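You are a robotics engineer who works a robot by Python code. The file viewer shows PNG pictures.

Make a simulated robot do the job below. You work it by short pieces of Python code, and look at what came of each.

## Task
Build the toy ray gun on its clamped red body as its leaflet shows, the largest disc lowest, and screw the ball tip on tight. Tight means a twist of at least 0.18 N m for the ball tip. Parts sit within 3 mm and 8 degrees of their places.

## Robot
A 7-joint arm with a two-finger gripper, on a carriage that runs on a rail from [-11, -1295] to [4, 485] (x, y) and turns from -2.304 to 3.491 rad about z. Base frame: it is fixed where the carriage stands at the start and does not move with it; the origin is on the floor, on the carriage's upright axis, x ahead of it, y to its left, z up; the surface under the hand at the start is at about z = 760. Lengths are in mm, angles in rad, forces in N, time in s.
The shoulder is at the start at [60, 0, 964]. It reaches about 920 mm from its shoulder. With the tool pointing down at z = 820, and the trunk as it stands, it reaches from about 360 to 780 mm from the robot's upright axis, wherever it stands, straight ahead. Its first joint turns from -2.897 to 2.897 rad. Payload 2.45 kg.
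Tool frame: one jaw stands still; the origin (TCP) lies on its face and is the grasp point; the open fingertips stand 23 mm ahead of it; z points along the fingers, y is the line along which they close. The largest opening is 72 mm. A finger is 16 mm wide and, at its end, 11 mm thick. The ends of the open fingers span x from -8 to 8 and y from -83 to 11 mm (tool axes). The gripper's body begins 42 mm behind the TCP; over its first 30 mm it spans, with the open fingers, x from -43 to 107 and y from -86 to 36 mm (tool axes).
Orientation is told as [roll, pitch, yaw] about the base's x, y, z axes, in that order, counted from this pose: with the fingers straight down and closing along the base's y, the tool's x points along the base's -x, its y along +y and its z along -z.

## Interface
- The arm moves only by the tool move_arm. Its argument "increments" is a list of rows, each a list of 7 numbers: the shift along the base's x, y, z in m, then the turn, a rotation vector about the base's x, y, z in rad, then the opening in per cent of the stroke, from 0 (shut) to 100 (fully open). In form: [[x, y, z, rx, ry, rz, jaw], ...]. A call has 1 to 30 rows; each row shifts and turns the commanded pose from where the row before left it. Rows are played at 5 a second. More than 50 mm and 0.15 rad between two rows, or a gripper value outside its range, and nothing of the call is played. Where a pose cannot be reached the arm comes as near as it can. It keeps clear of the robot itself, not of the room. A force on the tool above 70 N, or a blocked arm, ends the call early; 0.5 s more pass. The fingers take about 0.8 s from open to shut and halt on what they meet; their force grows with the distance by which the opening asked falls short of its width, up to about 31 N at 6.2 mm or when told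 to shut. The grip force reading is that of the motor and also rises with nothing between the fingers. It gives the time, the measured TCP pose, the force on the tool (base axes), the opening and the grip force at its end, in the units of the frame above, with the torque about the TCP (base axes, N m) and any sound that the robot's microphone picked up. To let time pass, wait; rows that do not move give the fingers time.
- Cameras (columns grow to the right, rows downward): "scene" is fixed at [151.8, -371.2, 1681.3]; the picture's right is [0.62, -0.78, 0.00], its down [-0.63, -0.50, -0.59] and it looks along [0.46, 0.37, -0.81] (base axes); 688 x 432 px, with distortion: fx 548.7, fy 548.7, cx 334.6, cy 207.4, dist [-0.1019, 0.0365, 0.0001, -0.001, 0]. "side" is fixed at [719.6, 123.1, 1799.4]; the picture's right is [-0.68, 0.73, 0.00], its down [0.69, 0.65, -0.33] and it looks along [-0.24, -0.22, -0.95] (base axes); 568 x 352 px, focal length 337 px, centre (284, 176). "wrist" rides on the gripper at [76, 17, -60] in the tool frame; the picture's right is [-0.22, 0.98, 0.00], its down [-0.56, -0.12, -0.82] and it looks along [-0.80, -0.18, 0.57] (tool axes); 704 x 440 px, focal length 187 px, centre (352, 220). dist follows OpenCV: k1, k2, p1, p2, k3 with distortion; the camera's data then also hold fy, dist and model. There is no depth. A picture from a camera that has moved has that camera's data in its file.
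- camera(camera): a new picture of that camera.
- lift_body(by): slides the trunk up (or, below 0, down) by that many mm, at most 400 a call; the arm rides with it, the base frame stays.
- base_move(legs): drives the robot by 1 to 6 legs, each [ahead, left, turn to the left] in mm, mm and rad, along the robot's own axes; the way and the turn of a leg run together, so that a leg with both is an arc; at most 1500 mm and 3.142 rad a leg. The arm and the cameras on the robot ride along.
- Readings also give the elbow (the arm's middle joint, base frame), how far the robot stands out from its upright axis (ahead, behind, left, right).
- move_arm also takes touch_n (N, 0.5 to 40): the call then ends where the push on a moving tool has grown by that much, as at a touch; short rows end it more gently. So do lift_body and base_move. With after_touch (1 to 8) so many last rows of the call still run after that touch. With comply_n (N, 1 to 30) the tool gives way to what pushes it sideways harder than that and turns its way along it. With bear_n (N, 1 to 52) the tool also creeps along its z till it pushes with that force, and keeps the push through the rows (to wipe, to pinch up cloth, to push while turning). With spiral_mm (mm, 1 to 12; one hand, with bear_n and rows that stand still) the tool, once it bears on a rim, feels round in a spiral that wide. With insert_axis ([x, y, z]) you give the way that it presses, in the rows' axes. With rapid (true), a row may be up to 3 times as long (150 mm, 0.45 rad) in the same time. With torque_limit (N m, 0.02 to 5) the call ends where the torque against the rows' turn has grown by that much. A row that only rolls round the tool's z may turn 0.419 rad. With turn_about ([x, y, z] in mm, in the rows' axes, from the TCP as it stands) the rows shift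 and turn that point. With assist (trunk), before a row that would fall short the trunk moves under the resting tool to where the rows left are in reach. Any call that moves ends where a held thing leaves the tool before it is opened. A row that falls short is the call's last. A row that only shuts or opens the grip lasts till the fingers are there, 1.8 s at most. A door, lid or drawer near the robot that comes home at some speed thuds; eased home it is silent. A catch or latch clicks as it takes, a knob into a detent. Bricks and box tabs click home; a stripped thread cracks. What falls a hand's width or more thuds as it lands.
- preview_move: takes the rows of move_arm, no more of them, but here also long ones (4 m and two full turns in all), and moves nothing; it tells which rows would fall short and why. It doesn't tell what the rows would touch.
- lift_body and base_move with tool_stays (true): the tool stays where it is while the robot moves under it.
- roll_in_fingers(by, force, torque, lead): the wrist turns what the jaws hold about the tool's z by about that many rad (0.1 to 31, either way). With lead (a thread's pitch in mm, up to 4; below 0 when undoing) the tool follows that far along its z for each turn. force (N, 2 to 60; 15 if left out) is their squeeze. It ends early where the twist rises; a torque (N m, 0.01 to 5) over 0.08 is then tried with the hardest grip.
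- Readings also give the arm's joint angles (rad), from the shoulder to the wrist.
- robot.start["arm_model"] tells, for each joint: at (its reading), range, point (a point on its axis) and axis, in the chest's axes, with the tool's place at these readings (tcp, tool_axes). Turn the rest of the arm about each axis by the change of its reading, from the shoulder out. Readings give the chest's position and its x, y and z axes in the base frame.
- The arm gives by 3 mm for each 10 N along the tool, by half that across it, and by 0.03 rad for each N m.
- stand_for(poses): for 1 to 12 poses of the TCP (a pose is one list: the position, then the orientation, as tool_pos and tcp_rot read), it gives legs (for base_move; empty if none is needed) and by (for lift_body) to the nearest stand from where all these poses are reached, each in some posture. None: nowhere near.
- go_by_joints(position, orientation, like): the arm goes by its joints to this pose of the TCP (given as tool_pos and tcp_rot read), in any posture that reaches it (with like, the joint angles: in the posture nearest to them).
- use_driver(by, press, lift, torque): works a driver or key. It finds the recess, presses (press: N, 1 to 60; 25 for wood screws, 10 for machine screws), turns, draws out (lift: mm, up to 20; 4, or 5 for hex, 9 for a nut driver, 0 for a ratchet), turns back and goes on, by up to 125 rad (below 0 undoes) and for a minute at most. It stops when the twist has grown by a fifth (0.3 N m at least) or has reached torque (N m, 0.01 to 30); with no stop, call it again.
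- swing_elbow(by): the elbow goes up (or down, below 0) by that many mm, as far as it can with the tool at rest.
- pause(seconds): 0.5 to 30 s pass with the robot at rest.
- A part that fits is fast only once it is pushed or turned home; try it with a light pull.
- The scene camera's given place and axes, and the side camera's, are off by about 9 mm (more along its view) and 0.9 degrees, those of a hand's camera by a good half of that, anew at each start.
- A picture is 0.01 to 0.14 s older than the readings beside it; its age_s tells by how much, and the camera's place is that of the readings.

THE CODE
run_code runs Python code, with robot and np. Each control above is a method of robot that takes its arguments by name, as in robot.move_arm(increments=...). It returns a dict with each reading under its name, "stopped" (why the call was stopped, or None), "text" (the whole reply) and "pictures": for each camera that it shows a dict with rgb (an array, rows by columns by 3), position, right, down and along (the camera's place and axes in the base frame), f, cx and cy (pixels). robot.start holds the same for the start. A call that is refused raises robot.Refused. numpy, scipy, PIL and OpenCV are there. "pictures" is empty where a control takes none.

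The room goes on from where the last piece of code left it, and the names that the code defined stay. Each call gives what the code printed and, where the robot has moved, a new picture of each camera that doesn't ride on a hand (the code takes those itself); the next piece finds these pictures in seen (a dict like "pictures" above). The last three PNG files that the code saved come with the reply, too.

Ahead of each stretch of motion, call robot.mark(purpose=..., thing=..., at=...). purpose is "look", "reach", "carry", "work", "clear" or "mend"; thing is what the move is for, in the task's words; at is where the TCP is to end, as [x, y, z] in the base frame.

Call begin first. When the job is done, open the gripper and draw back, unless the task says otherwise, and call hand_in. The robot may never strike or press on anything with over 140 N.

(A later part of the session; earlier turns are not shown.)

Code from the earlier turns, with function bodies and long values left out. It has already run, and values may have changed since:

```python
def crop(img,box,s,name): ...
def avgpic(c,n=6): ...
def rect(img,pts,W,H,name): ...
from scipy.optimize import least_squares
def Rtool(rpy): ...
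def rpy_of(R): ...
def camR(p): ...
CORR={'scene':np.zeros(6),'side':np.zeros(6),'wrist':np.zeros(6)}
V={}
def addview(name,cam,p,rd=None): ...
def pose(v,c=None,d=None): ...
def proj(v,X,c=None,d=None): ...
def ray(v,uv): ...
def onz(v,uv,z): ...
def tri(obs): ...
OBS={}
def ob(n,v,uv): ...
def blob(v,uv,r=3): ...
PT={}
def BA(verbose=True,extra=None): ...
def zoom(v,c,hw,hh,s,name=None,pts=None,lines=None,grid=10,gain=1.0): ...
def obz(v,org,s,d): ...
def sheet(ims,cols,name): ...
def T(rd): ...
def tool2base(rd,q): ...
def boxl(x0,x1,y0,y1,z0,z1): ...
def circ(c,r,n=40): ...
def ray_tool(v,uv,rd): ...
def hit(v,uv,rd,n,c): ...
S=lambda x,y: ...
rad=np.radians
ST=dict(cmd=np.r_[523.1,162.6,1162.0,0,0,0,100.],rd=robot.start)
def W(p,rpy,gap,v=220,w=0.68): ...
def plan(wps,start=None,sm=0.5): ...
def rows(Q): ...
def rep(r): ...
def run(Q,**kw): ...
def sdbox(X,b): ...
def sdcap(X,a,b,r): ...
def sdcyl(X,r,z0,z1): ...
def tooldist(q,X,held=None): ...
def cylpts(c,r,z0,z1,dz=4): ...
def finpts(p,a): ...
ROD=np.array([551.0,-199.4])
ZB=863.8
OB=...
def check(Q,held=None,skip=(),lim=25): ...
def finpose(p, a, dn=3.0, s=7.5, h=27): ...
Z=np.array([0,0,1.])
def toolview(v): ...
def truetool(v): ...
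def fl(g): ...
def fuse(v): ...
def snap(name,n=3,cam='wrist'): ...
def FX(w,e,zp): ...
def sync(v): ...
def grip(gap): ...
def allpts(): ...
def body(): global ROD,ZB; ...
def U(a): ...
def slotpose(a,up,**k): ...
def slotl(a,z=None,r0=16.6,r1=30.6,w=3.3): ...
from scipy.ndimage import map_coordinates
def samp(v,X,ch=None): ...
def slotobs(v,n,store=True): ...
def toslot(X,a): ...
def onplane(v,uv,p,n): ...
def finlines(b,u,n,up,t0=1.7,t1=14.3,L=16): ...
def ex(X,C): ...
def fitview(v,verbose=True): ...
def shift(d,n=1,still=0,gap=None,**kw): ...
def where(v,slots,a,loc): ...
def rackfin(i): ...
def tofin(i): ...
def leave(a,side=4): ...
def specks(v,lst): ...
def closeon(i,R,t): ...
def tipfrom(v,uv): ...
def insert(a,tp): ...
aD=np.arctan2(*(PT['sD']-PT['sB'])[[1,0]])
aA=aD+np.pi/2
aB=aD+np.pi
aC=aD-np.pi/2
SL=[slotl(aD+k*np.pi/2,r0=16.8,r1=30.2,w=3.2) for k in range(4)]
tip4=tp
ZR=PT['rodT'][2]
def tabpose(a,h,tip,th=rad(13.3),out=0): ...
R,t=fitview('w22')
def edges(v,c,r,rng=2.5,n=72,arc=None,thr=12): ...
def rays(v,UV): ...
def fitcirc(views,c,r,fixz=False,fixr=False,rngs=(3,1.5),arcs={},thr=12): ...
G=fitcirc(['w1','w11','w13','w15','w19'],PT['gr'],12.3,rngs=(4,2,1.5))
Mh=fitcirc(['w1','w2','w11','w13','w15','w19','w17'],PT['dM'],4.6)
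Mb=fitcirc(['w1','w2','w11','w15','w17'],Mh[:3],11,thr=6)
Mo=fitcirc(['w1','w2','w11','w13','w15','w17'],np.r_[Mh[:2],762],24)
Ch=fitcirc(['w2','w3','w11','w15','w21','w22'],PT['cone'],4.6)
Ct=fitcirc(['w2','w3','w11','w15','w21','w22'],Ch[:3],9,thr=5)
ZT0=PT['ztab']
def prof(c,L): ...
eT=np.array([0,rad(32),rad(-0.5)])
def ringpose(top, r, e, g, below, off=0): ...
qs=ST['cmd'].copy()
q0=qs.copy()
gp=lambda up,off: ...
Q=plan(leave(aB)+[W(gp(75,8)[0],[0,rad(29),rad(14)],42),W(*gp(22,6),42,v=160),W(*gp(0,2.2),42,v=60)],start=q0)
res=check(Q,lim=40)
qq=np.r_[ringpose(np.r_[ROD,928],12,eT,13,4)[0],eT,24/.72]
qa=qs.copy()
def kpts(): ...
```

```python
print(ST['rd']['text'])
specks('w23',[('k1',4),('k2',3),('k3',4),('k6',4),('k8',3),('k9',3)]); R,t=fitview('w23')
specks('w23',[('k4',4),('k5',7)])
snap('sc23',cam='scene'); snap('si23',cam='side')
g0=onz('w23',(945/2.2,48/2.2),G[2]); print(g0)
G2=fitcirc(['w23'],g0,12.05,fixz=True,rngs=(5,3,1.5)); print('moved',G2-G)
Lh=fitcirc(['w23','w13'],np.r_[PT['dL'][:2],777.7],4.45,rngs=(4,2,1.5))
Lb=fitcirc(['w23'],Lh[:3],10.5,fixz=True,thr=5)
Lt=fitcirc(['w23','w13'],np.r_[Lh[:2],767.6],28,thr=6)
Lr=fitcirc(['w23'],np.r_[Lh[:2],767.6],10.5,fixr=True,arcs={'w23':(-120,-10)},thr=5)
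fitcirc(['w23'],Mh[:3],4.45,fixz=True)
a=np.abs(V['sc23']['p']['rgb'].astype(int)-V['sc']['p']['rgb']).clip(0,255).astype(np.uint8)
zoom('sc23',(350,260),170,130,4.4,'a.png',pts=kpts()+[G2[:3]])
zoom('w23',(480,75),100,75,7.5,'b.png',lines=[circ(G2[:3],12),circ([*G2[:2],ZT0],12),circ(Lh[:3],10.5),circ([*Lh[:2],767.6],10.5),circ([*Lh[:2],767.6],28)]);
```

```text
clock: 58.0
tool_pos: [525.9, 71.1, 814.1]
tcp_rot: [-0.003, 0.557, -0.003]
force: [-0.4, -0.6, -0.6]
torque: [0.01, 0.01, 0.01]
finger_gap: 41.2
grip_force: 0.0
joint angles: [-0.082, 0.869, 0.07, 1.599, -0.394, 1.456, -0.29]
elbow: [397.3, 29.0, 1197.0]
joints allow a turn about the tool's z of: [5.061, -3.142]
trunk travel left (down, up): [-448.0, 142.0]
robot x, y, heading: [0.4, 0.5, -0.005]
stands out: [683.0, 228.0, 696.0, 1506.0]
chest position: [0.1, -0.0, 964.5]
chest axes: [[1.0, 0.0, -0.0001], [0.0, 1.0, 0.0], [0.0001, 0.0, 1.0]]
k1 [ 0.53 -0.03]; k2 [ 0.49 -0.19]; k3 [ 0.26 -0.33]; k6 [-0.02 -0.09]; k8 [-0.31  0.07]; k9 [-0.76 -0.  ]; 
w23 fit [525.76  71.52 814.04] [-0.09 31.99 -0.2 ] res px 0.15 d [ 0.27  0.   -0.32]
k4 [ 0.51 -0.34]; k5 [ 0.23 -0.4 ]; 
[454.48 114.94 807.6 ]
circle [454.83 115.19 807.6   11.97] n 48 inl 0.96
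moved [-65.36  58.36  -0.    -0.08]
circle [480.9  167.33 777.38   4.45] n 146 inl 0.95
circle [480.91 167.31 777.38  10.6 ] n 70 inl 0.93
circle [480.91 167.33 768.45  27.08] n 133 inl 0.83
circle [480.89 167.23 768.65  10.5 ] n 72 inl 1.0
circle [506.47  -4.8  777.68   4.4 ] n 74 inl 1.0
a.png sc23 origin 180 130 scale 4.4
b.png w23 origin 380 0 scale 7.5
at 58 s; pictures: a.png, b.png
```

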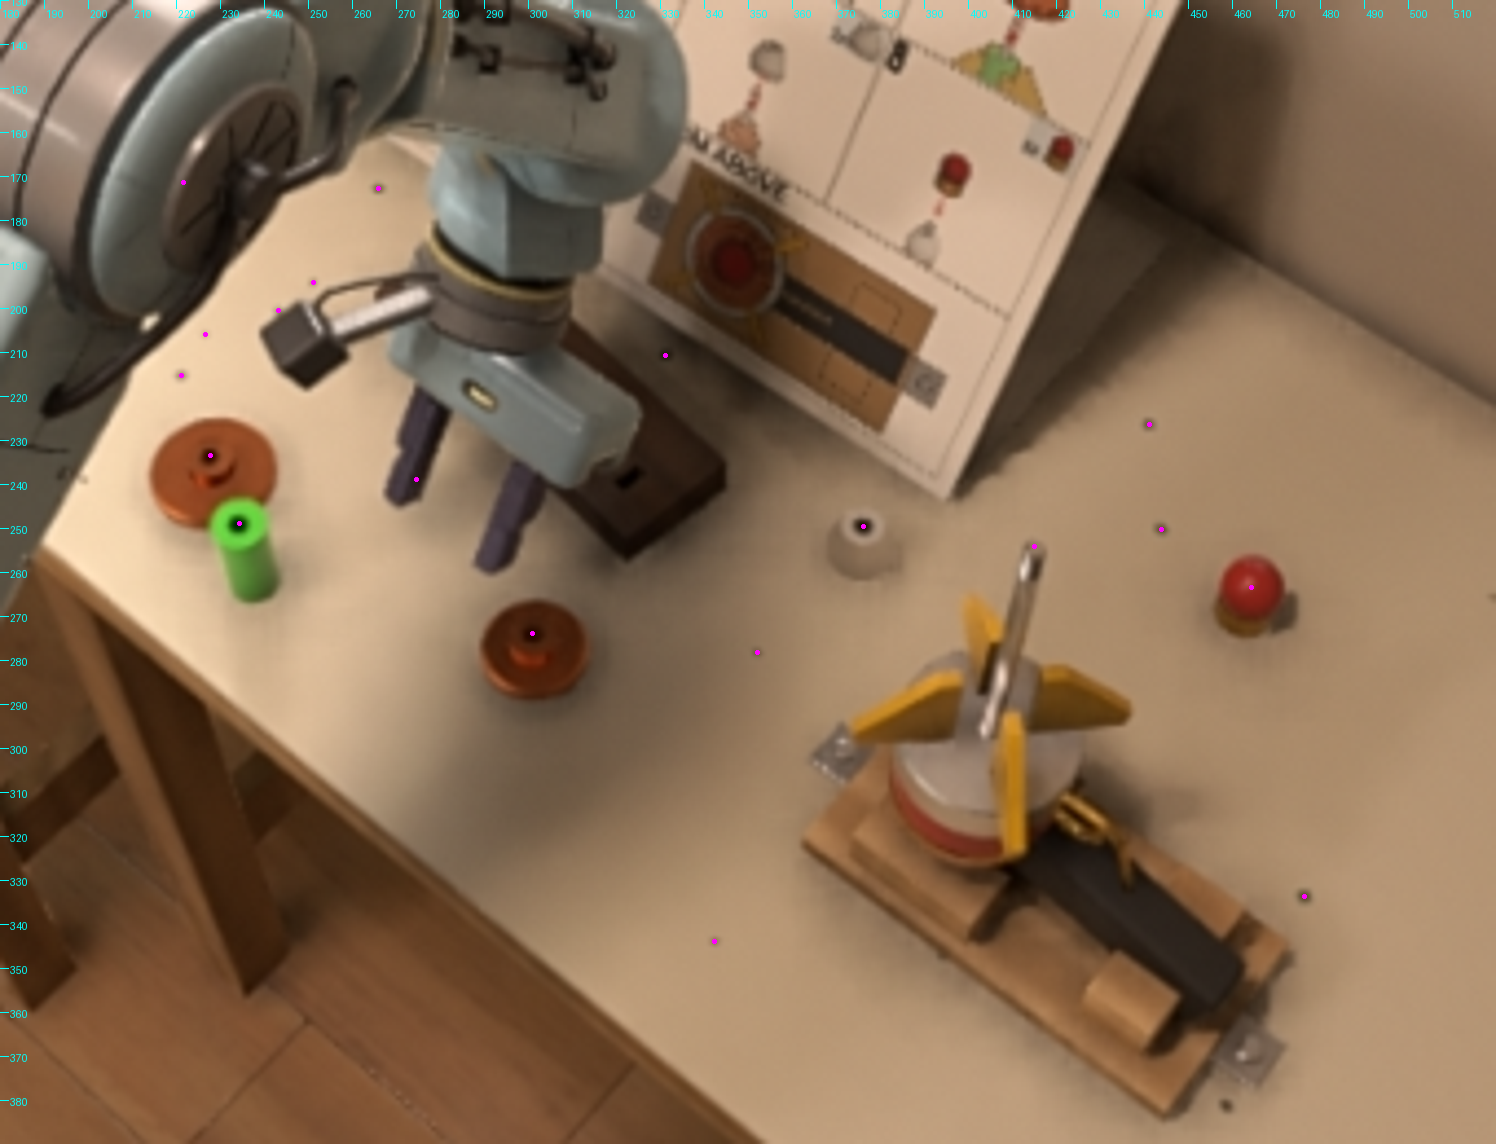

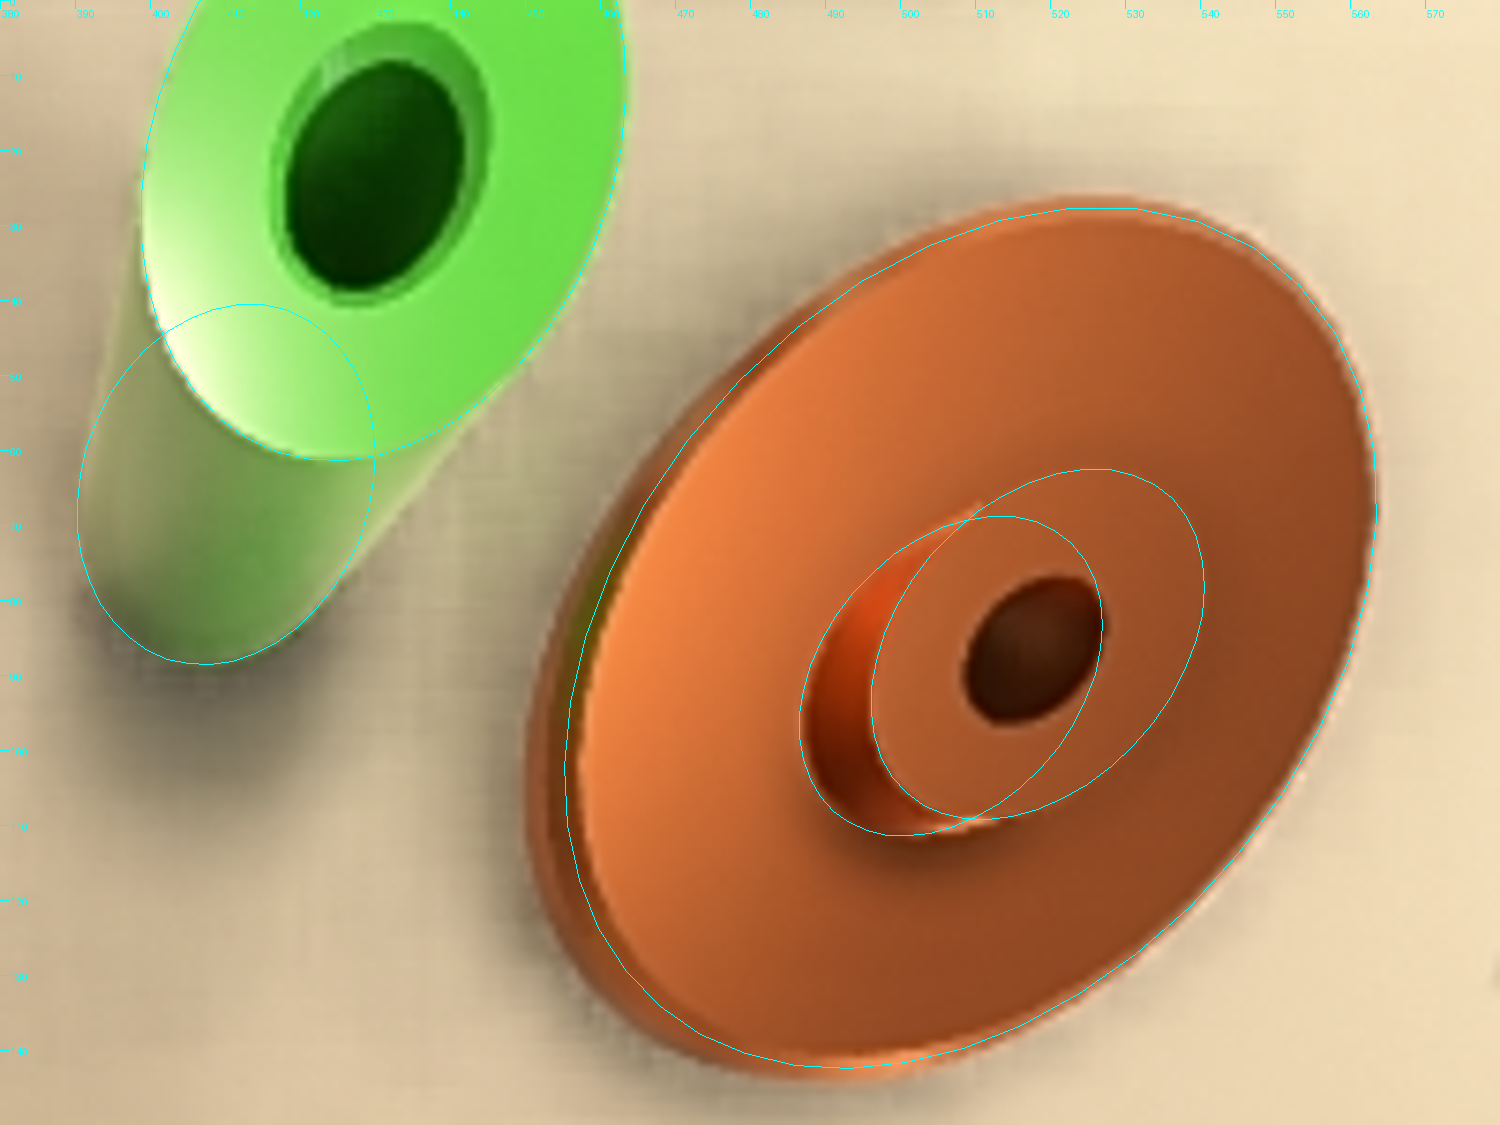

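```python
G=np.r_[G2[:3],12]; OB['gr']=cylpts(G,12,760,G[2]); sync('w23')
OB['dL']=np.vstack([cylpts(Lh,29,760,768.6),cylpts(Lh,10.5,768,777.6)]); OB['dM']=np.vstack([cylpts(Mh,24,760,768.6),cylpts(Mh,10.5,768,777.6)])
Q=plan([W(gp(6,7)[0]+[38,0,0],eT,42,v=130),W(gp(2,5)[0]+[14,0,0],eT,42,v=90),W(*gp(0,2.4),42,v=50)],sm=.4); res=check(Q,lim=40)
assert res['gr'][0]>1.5
robot.mark(purpose='mend',thing='green sleeve',at=[float(x) for x in Q[-1,:3]])
run(Q); snap('w24')
zoom('w24',(352,220),352,220,2.2,'a.png',pts=kpts(),grid=50)
zoom('w24',(335,190),60,50,10,'b.png',lines=[circ(G[:3],12)])
print({n:np.round(proj('w24',PT[n])[0]) for n in PT if n[0]=='k'})
```

```text
rows 8 max step 0.0236 0.002 clear {'dM': (20.3, 'mov', 0), 'gr': (1.9, 'fix', 7), 'dL': (20.4, 'fix', 4)}
t 59.9 pos [461.4, 127.3, 815.3] rot [0.0, 0.558, -0.01] F [-0.1, 0.2, 0.1] M [0.01, 0.04, -0.01] gap 41.2 0.1 stop: None
   joint angles: [-0.176, 0.78, 0.103, 1.815, -0.274, 1.283, -0.136] | joints allow a turn about the tool's z of: [5.061, -3.491]
   cmd [461.84 129.03 814.62   0.     0.56  -0.01  58.33] meas-cmd [-0.44 -1.73  0.68] [ 0.   -0.03 -0.07]
a.png w24 origin 0 0 scale 2.2
b.png w24 origin 275 140 scale 10
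{'k1': array([478., 339.]), 'k2': array([465., 298.]), 'k3': array([467., 280.]), 'k4': array([490., 250.]), 'k5': array([481., 226.]), 'k6': array([343., 267.]), 'k7': array([331., 348.]), 'k8': array([211., 298.]), 'k9': array([106., 222.]), 'k10': array([237., 391.]), 'k11': array([207., 376.]), 'k12': array([ 97., 332.])}
at 60 s; pictures: scene, side, a.png, b.png
```

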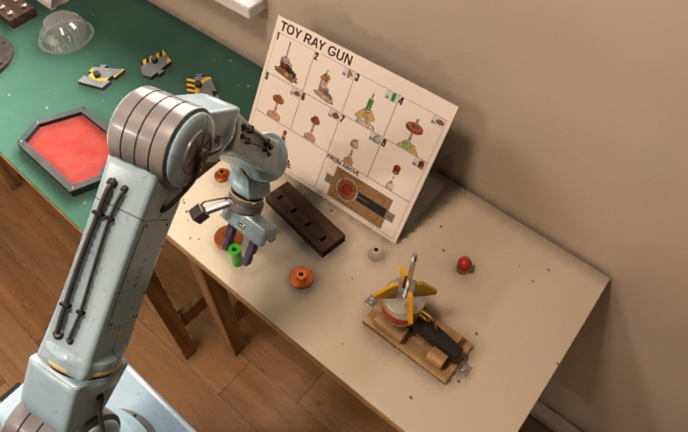

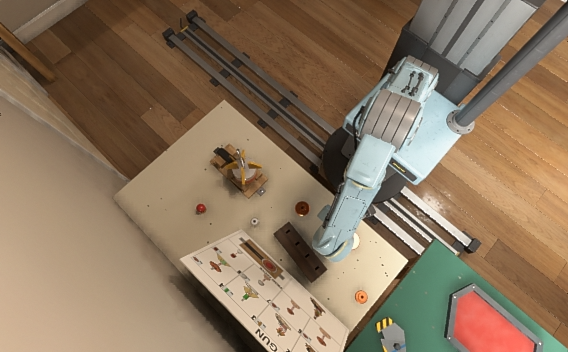

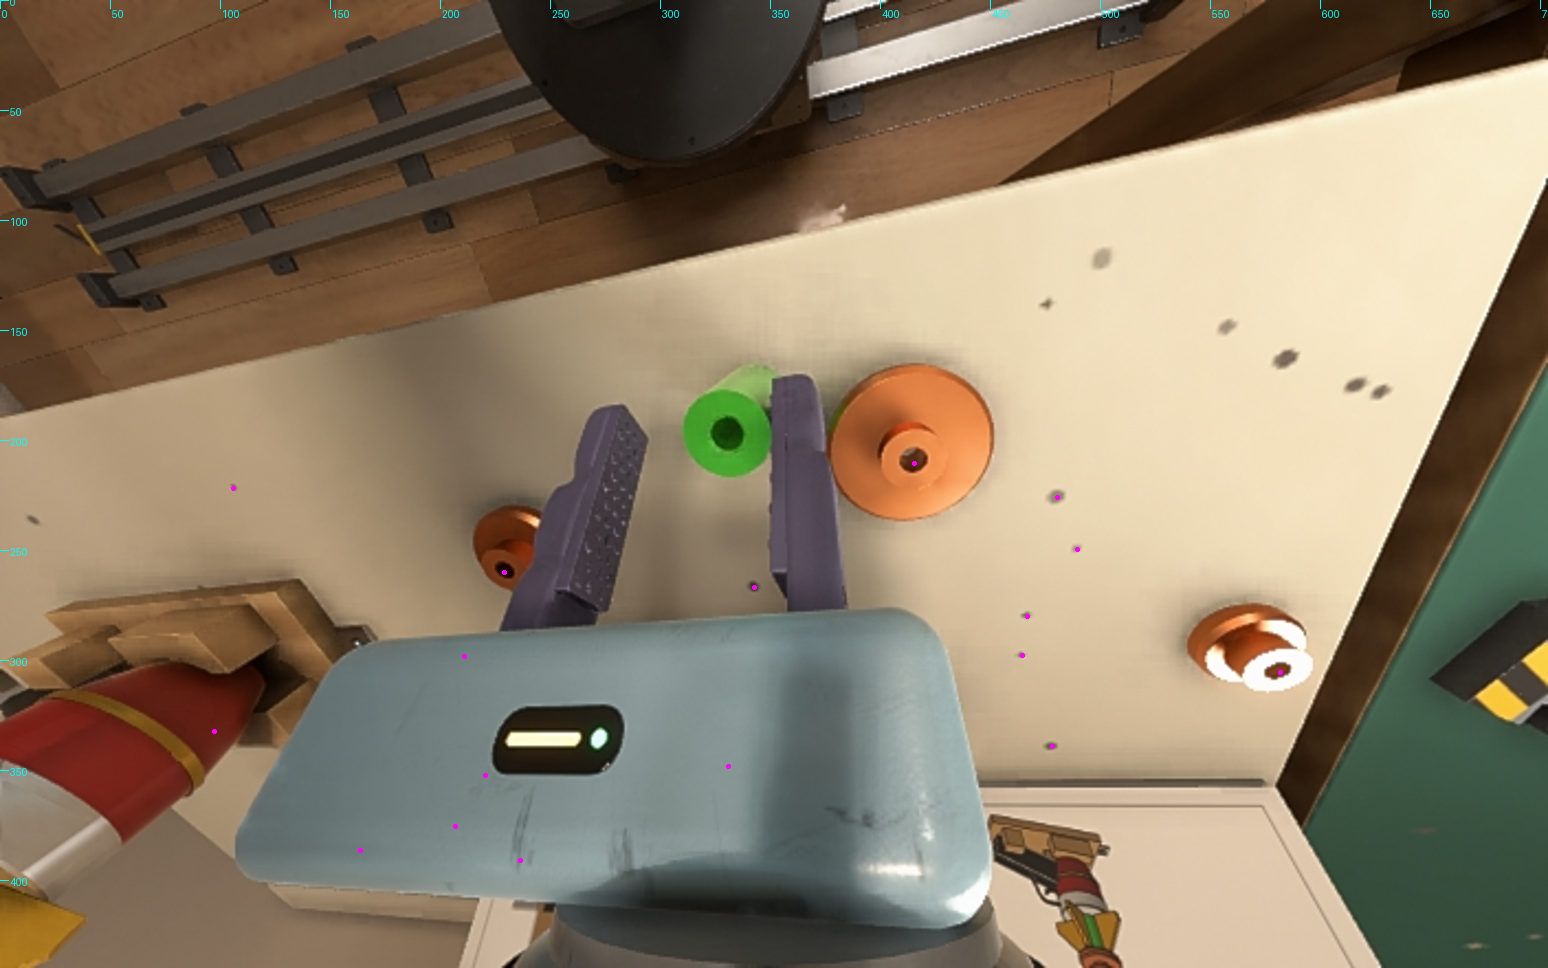

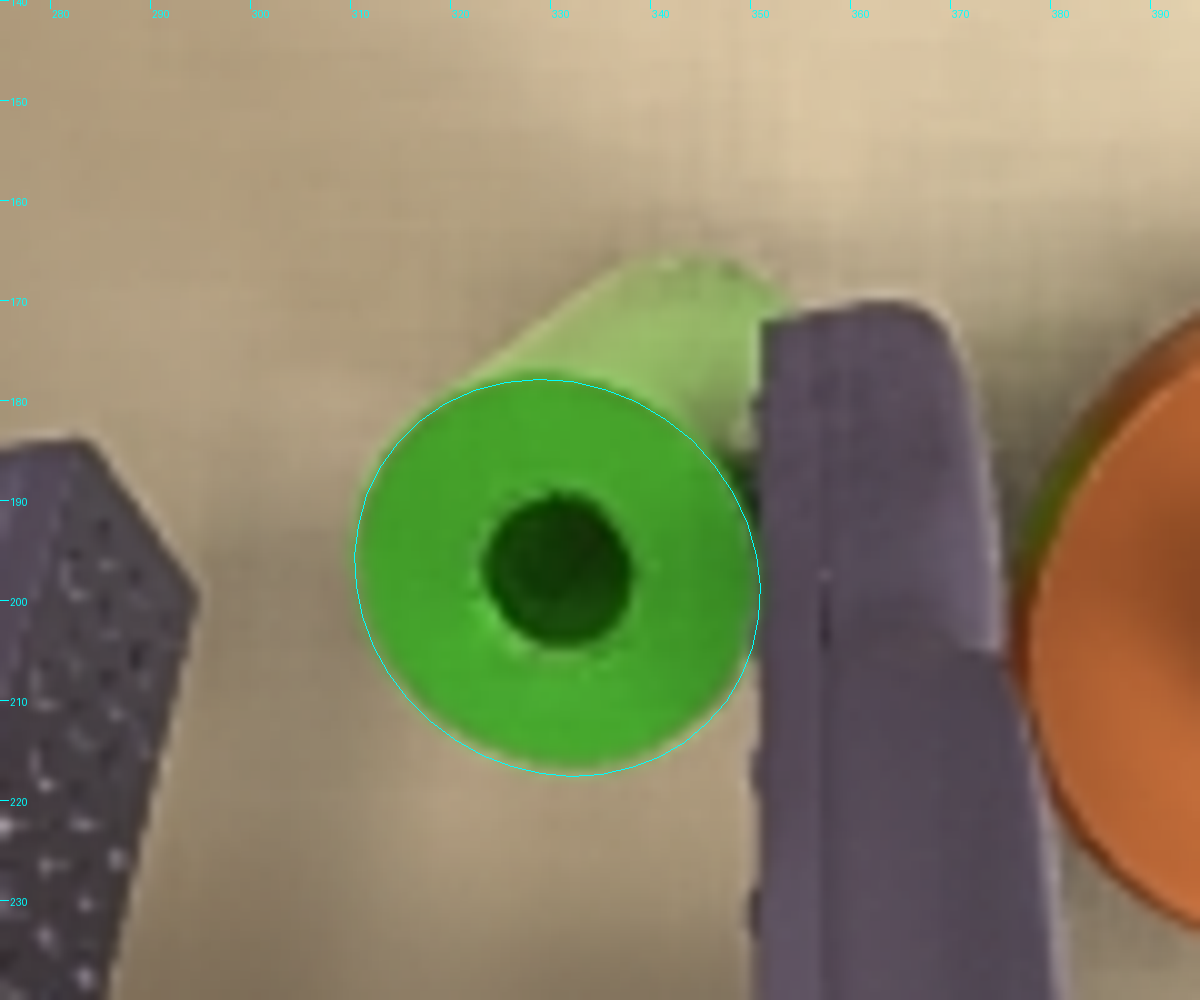

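```python
SPK=[('k1',4),('k2',3),('k3',3),('k6',4),('k9',3),('k5',5)]
specks('w24',SPK); R,t=fitview('w24'); sync('w24')
g=fitcirc(['w24'],G[:3],12,fixz=True); loc=R.T@(g[:3]-t); print('top in tool',loc)
def closering(R,y,r):
    q=ST['cmd'].copy(); e=q.copy(); e[:3]+=R[:,1]*(y+r-0.5); e[6]=(2*r+4)/.72; f=e.copy(); f[6]=0
    return run(np.array([q,e,f]))
r=closering(R,loc[1],12); snap('w25'); specks('w25',SPK); R,t=fitview('w25'); sync('w25')
g=fitcirc(['w25'],g[:3],12,fixz=True); gb=fitcirc(['w25'],np.r_[g[:2],ZT0],12,fixz=True,fixr=True,arcs={'w25':(130,235)},thr=6)
topG=R.T@(g[:3]-t); axG=R.T@-Z; print(topG,axG)
zoom('w25',(335,190),60,50,10,'a.png',lines=[circ(g[:3],12),circ([*g[:2],ZT0],12)]);
```

```text
k1 [-0.55 -0.31]; k2 [-0.52 -0.33]; k3 [-0.61 -0.38]; k6 [-0.04 -0.43]; k9 [ 0.43 -0.72]; k5 [-0.38 -0.51]; 
w24 fit [461.72 127.94 815.93] [-0.06 31.95 -0.53] res px 0.19 d [0.24 0.15 0.51]
circle [454.79 115.3  807.6   11.93] n 74 inl 0.99
top in tool [  1.37 -12.69  10.69]
t 60.5 pos [461.4, 127.3, 815.3] rot [-0.002, 0.558, -0.01] F [-0.4, 0.2, -0.5] M [-0.04, 0.02, -0.02] gap 22.4 30.6 stop: None
   joint angles: [-0.176, 0.78, 0.103, 1.815, -0.274, 1.283, -0.136] | joints allow a turn about the tool's z of: [5.061, -3.491]
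   cmd [461.71 126.75 815.93  -0.     0.56  -0.01   0.  ] meas-cmd [-0.31  0.55 -0.63] [-0.05  0.03 -0.04]
k1 [-0.18 -0.04]; k2 [-0.18  0.08]; k3 [-0.24 -0.07]; k6 [0.16 0.  ]; k9 [ 0.34 -0.1 ]; k5 [-0.06 -0.19]; 
w25 fit [461.43 127.78 815.66] [-0.09 31.95 -0.57] res px 0.2 d [-0.03 -0.01  0.25]
circle [454.72 116.39 807.6   11.95] n 63 inl 0.89
circle [454.65 116.2  759.5   12.  ] n 69 inl 0.68
[  1.33 -11.44  10.35] [-0.53  0.    0.85]
a.png w25 origin 275 140 scale 10
at 61 s; pictures: scene, side, a.png
```

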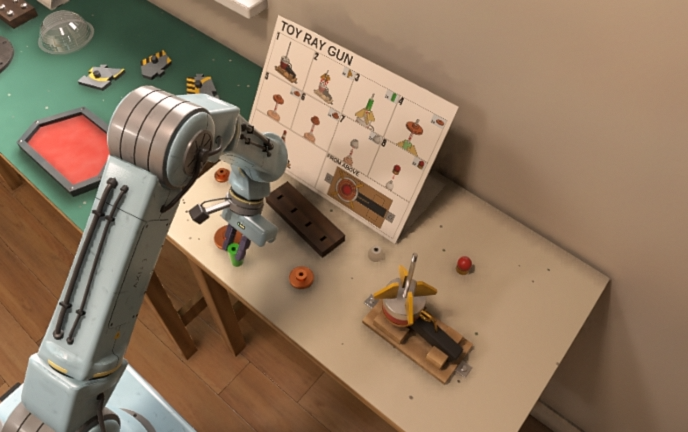

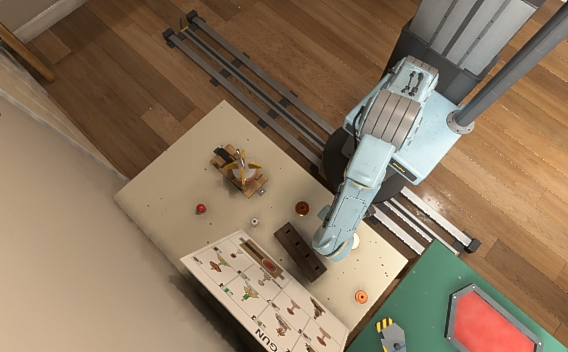

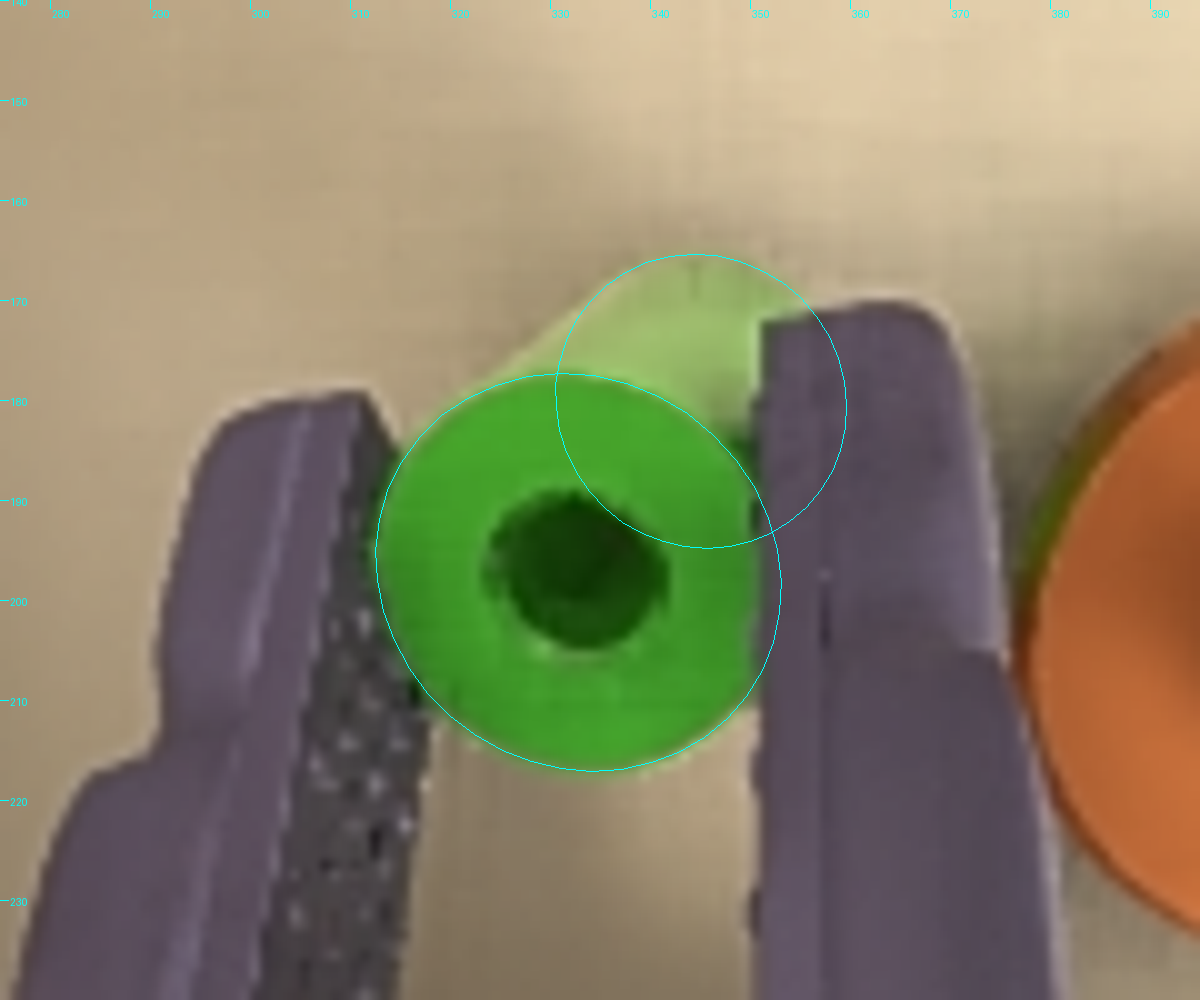

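```python
def holdpose(top,loc,e): return np.array(top,float)-Rtool(e)@loc,e
def checkheld(Q,loc,prof_,skip=(),lim=40):
    res={}
    for k,(a,b) in enumerate(zip(Q,Q[1:])):
        for s in(.25,.5,.75,1):
            q=a+(b-a)*s; c=q[:3]+Rtool(q[3:6])@loc
            for n,X in OB.items():
                if n in skip: continue
                d=min(sdcyl(X-c,r_,-h1,-h0).min() for r_,h0,h1 in prof_)
                if d<res.get(n,(lim,))[0]: res[n]=(round(float(d),1),k)
    print('held',res); return res
OB.pop('gr'); p0=ST['cmd'][:3].copy(); eG=ST['cmd'][3:6].copy()
hp=lambda z,d=(0,0): holdpose([ROD[0]+d[0],ROD[1]+d[1],z],topG,eG)
Q=plan([W(p0+30*Z,eG,0,v=120),W(*hp(ZR+48+22,(-14,45)),0),W(*hp(ZR+48+18),0,v=130),W(*hp(ZR+48+7),0,v=60)])
res=check(Q,lim=40); rh=checkheld(Q,topG,[(12,0,48)]); assert rh['rod'][0]>6
robot.mark(purpose='carry',thing='green sleeve',at=[float(x) for x in hp(924)[0]])
run(Q); snap('w26'); snap('sc26',cam='scene')
R,t=truetool('w26'); c=R@topG+t
LN=[circ(c,12),circ(c+48*R@axG,12),circ([*ROD,ZR],3),circ([*ROD,ZB],4),circ([*ROD,ZB],35)]
zoom('w26',(352,220),352,220,2.2,'a.png',pts=kpts(),grid=50)
zoom('w26',(345,175),60,50,10,'b.png',lines=LN)
zoom('sc26',[*ROD,ZR+10],25,25,16,'c.png',lines=LN)
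print({n:np.round(proj('w26',PT[n])[0]) for n in PT if n[0]=='k'})
```

```text
rows 15 max step 0.0435 0.0 clear {'dL': (25.6, 'fix', 0), 'rod': (39.3, 'mov', 14)}
held {'dL': (16.3, 0), 'rod': (7.0, 14)}
t 63.8 pos [560.1, -189.8, 1061.7] rot [0.0, 0.558, -0.012] F [-0.1, -0.7, -0.6] M [-0.01, -0.03, -0.01] gap 22.4 31.2 stop: None
   joint angles: [0.279, 0.731, -0.059, 1.031, -1.089, 2.457, -1.286] | joints allow a turn about the tool's z of: [5.236, -1.745]
   cmd [ 560.15 -188.11 1062.42   -0.      0.56   -0.01    0.  ] meas-cmd [-0.05 -1.69 -0.72] [ 0.09  0.02 -0.12]
a.png w26 origin 0 0 scale 2.2
b.png w26 origin 285 125 scale 10
c.png sc26 origin 391 225 scale 16
{'k1': array([606., 166.]), 'k2': array([607., 130.]), 'k3': array([612., 115.]), 'k4': array([632.,  89.]), 'k5': array([631.,  72.]), 'k6': array([534., 113.]), 'k7': array([498., 189.]), 'k8': array([427., 151.]), 'k9': array([383.,  91.]), 'k10': array([402., 247.]), 'k11': array([384., 233.]), 'k12': array([315., 197.])}
at 64 s; pictures: scene, side, a.png, b.png, c.png
```

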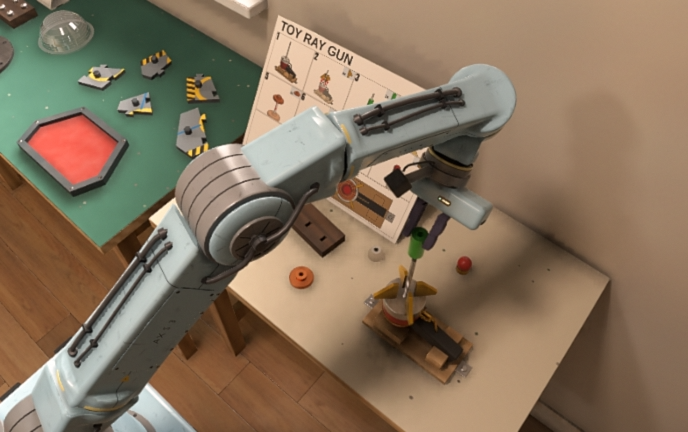

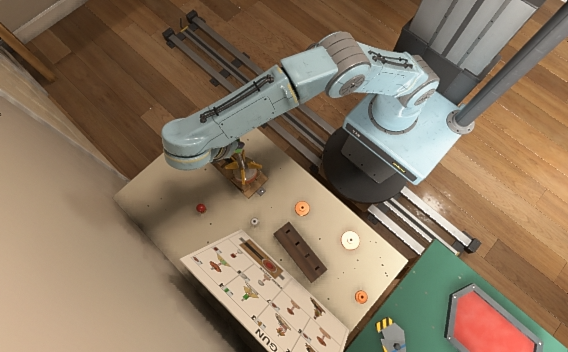

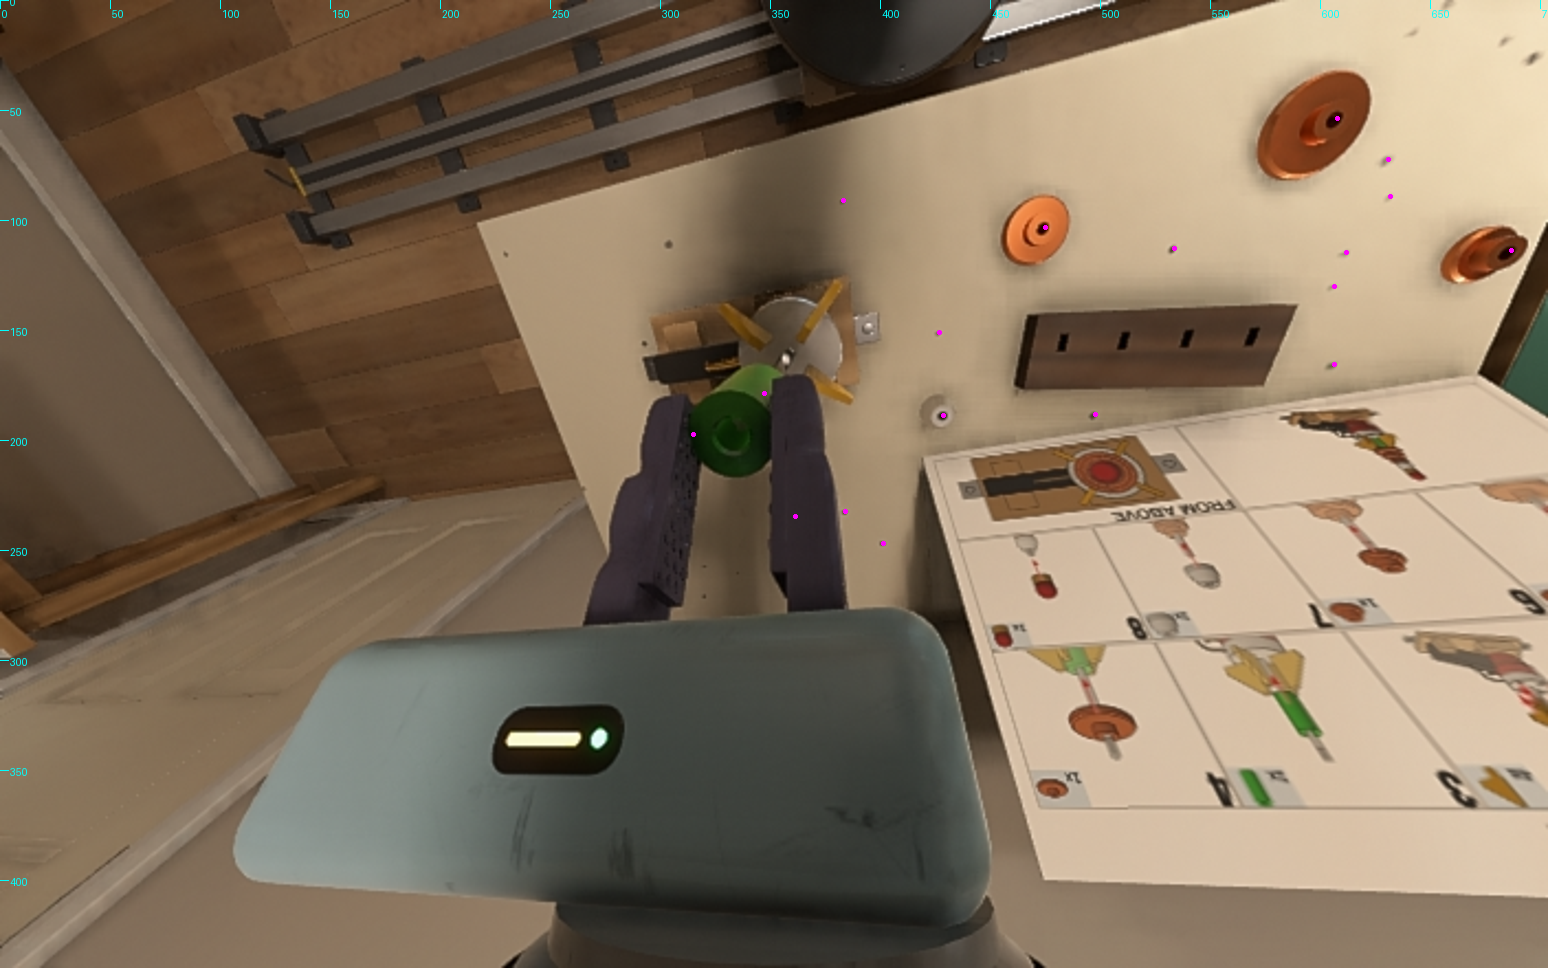

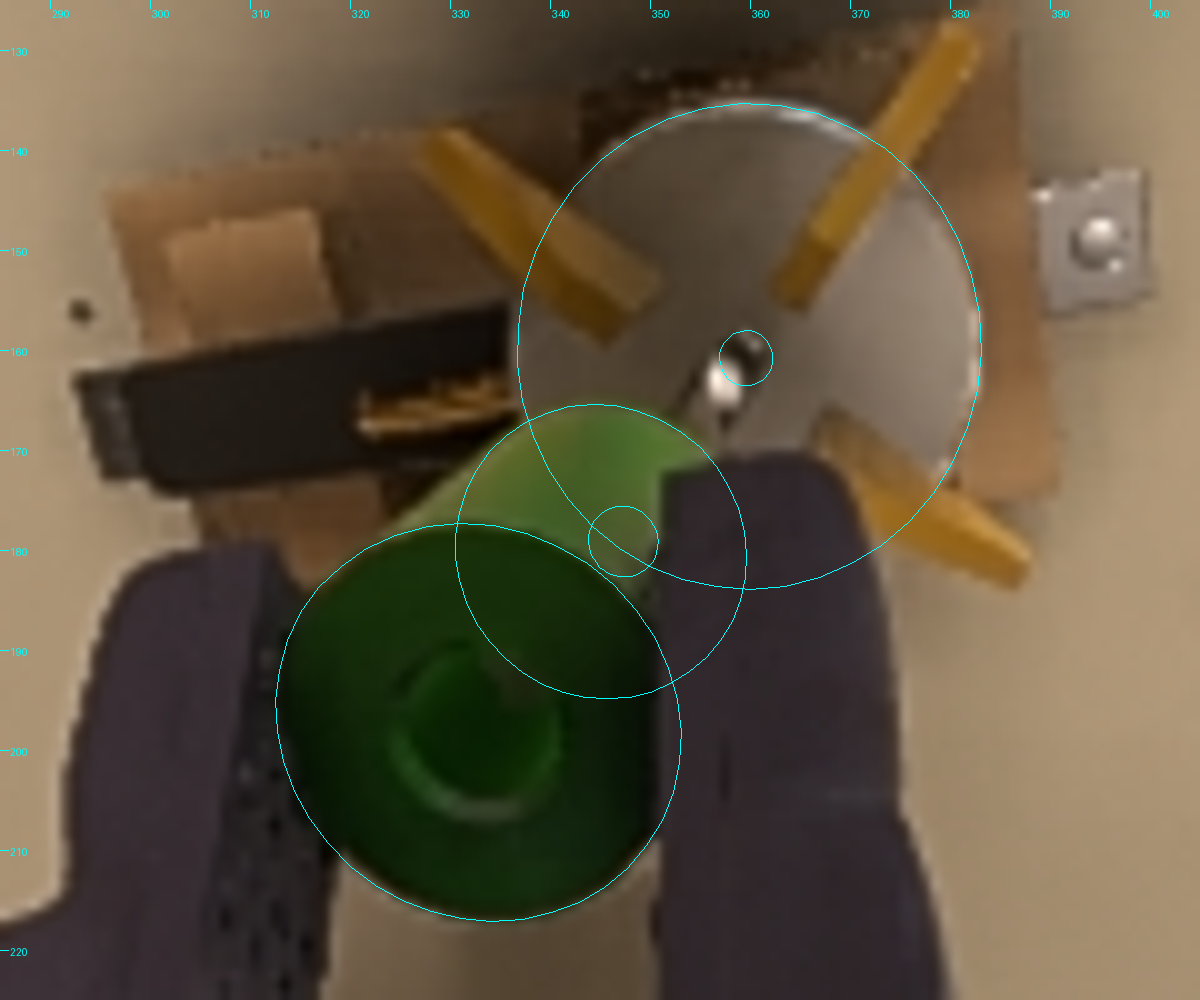

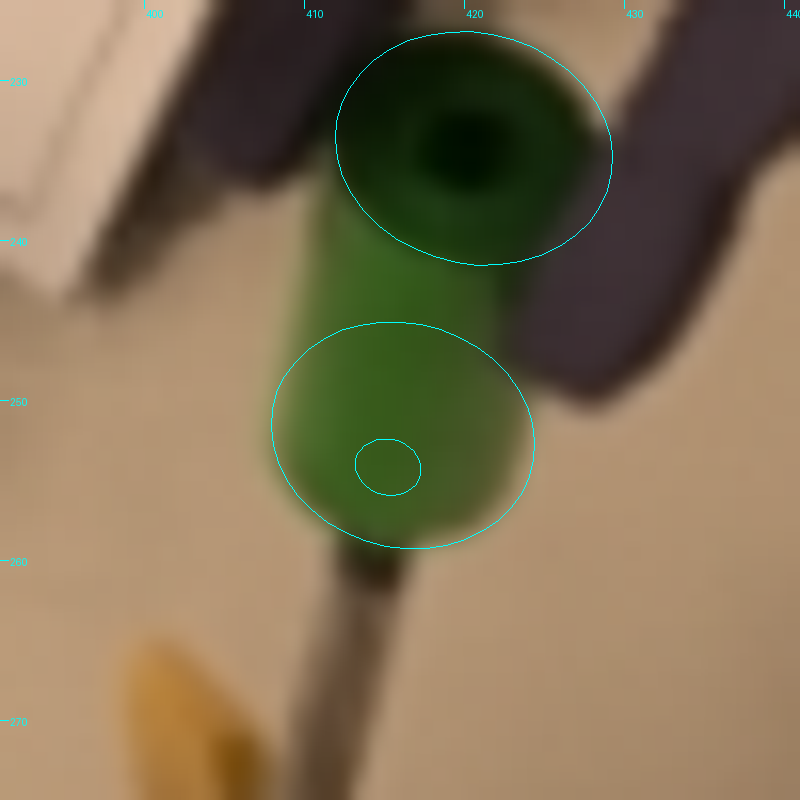

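```python
def seed(n,d,r_=4):
    for v,q in d.items(): ob(n,v,blob(v,np.array(q)/2.2,r_))
seed('k13',dict(w3=(545,258),w21=(1066,132),w24=(33,520),w26=(668,244)),5)
seed('k14',dict(w3=(638,382),w26=(644,343)),2)
seed('k15',dict(w3=(474,418),w17=(932,525),w26=(506,254)),2)
specks('w26',[('k1',3),('k3',3),('k5',4),('k6',3),('k7',3),('k8',2),('k9',2),('k10',2),('k11',2)])
OBS.pop('gr')
BA(extra=ex,verbose=False); body(); ZR=PT['rodT'][2]; ZT0=PT['ztab']; print(CORR['wrist'][:3],np.degrees(CORR['wrist'][3:]),ZT0)
R,t=truetool('w25'); g=fitcirc(['w25'],np.r_[g[:2],ZT0+48.05],12,fixz=True); topG=R.T@(g[:3]-t); axG=R.T@-Z; eG=rpy_of(R)
R,t=truetool('w26'); print(t,np.degrees(rpy_of(R)),V['w26']['d']); print('top',R@topG+t-[*ROD,ZR],'bottom',R@(topG+48*axG)+t-[*ROD,ZR])
```

```text
k1 [-0.93  0.53]; k3 [-0.83  0.73]; k5 [-1.01  0.83]; k6 [-0.65  0.68]; k7 [-0.67  0.47]; k8 [-0.35  0.4 ]; k9 [-0.43  0.6 ]; k10 [-0.44 -0.03]; k11 [-0.37  0.25]; 
body [ 553.45 -199.53  864.69] [  44.52  134.52 -135.48  -45.48] [23.57 23.57 23.57 23.57] [ 553.38 -199.43  999.39]
[-0.52 -0.1  -4.13] [-0.31  0.17 -0.29] 759.5298615438776
circle [454.63 116.36 807.58  11.95] n 64 inl 0.88
[ 559.48 -188.64 1062.81] [ 0.   31.98 -0.58] [-0.18  0.26  0.14  0.    0.    0.  ]
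top [-0.72 -0.47 55.4 ] bottom [-0.77 -0.39  7.4 ]
at 64 s; pictures: none, as the robot has not moved
```

```python
sync('w26')
hp=lambda z,d=(0,0): holdpose([ROD[0]+d[0],ROD[1]+d[1],z],topG,eG)
Q=plan([W(*hp(ZR+48+3),0,v=24),W(*hp(922),0,v=24.5)],sm=.15); res=check(Q,held=[(-1,1,-24,-23,0,1)],lim=15)
r=run(Q,touch_n=8); snap('w27')
R,t=truetool('w27'); print('top',R@topG+t-[*ROD,0])
zoom('w27',(340,190),110,100,6,'a.png',pts=kpts(),gain=1.3);
```

```text
rows 28 max step 0.0049 0.001 clear {'rod': (7.2, 'fix', 9), 'pD': (4.0, 'mov', 27), 'pA': (3.9, 'fix', 27), 'pC': (2.1, 'mov', 27), 'pB': (2.1, 'fix', 27)}
t 69.8 pos [561.1, -188.5, 928.0] rot [-0.002, 0.558, -0.01] F [-0.7, -0.6, 0.2] M [0.0, -0.01, 0.02] gap 22.4 30.8 stop: None
   joint angles: [0.304, 0.831, -0.005, 1.257, -0.784, 1.941, -0.89] | joints allow a turn about the tool's z of: [5.411, -2.269]
   cmd [ 560.19 -188.15  930.02   -0.      0.56   -0.01    0.  ] meas-cmd [ 0.91 -0.35 -2.02] [-0.01  0.04  0.02]
top [  0.7    0.19 920.47]
a.png w27 origin 230 90 scale 6
at 70 s; pictures: scene, side, a.png
```

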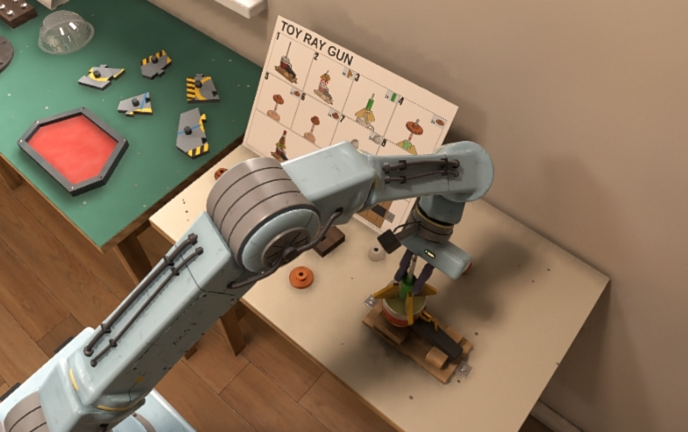

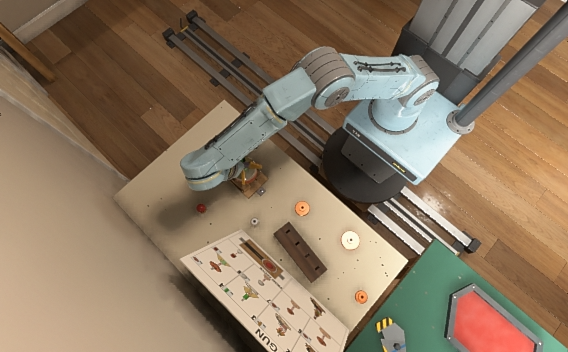

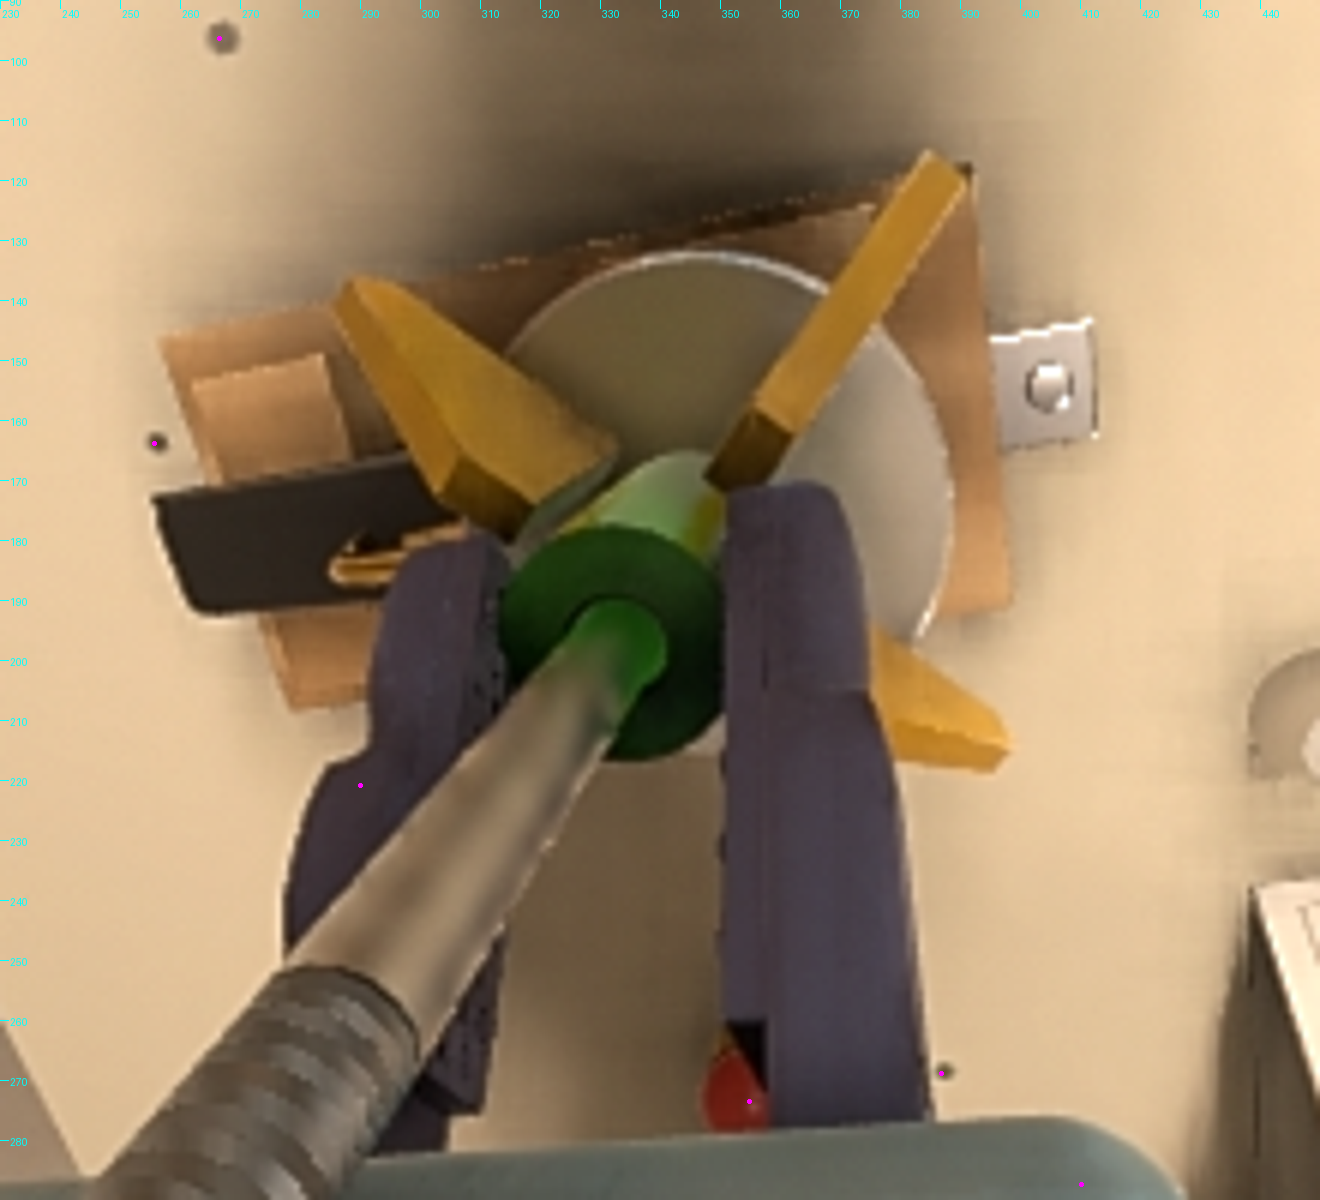

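```python
specks('w27',[('k13',5),('k14',3),('k11',3),('k8',3),('k7',4)]); R,t=fitview('w27'); sync('w27'); print('top',R@topG+t-[*ROD,0])
robot.mark(purpose='clear',thing='green sleeve',at=[float(x) for x in ST['cmd'][:3]+[0,3,2]])
q=ST['cmd'].copy(); e=q.copy(); e[6]=38/.72; f=e.copy(); f[:3]+=[1,3,2]
r=run(np.array([q,e,f])); snap('w28'); specks('w28',[('k13',5),('k14',3),('k8',3),('k7',4)]); R,t=fitview('w28'); sync('w28')
x=fitcirc(['w28'],[*ROD,ZB+48],12,fixr=True,thr=6)
zoom('w28',(335,190),60,55,10,'a.png',lines=[circ([*ROD,ZB+48],12)],gain=1.5);
```

```text
k13 [0.65 0.01]; k14 [ 0.7  -0.09]; k11 [-3.02 -0.05]; k8 [ 0.48 -0.17]; k7 [ 0.35 -0.23]; 
w27 fit [ 561.43 -186.77  929.1 ] [-0.44 32.08 -0.63] res px 2.6 d [0.65 1.6  0.59]
top [  1.25   1.32 921.16]
t 71.1 pos [563.0, -185.8, 931.2] rot [-0.002, 0.558, -0.01] F [-0.1, 0.2, 0.3] M [-0.01, 0.01, 0.02] gap 38.8 0.1 stop: None
   joint angles: [0.298, 0.833, -0.005, 1.248, -0.785, 1.95, -0.892] | joints allow a turn about the tool's z of: [5.411, -2.269]
   cmd [ 562.43 -183.77  931.1    -0.01    0.56   -0.01   52.78] meas-cmd [ 0.57 -2.03  0.1 ] [ 0.32 -0.11  0.06]
k13 [0.11 0.54]; k14 [0.2  0.42]; k8 [0.32 0.47]; k7 [0.3 0.5]; 
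w28 fit [ 562.88 -185.5   930.19] [-0.1  31.99 -0.57] res px 0.08 d [-0.47 -0.13 -0.3 ]
circle [ 553.76 -200.25  912.07   12.  ] n 67 inl 0.88
a.png w28 origin 275 135 scale 10
at 71 s; pictures: scene, side, a.png
```

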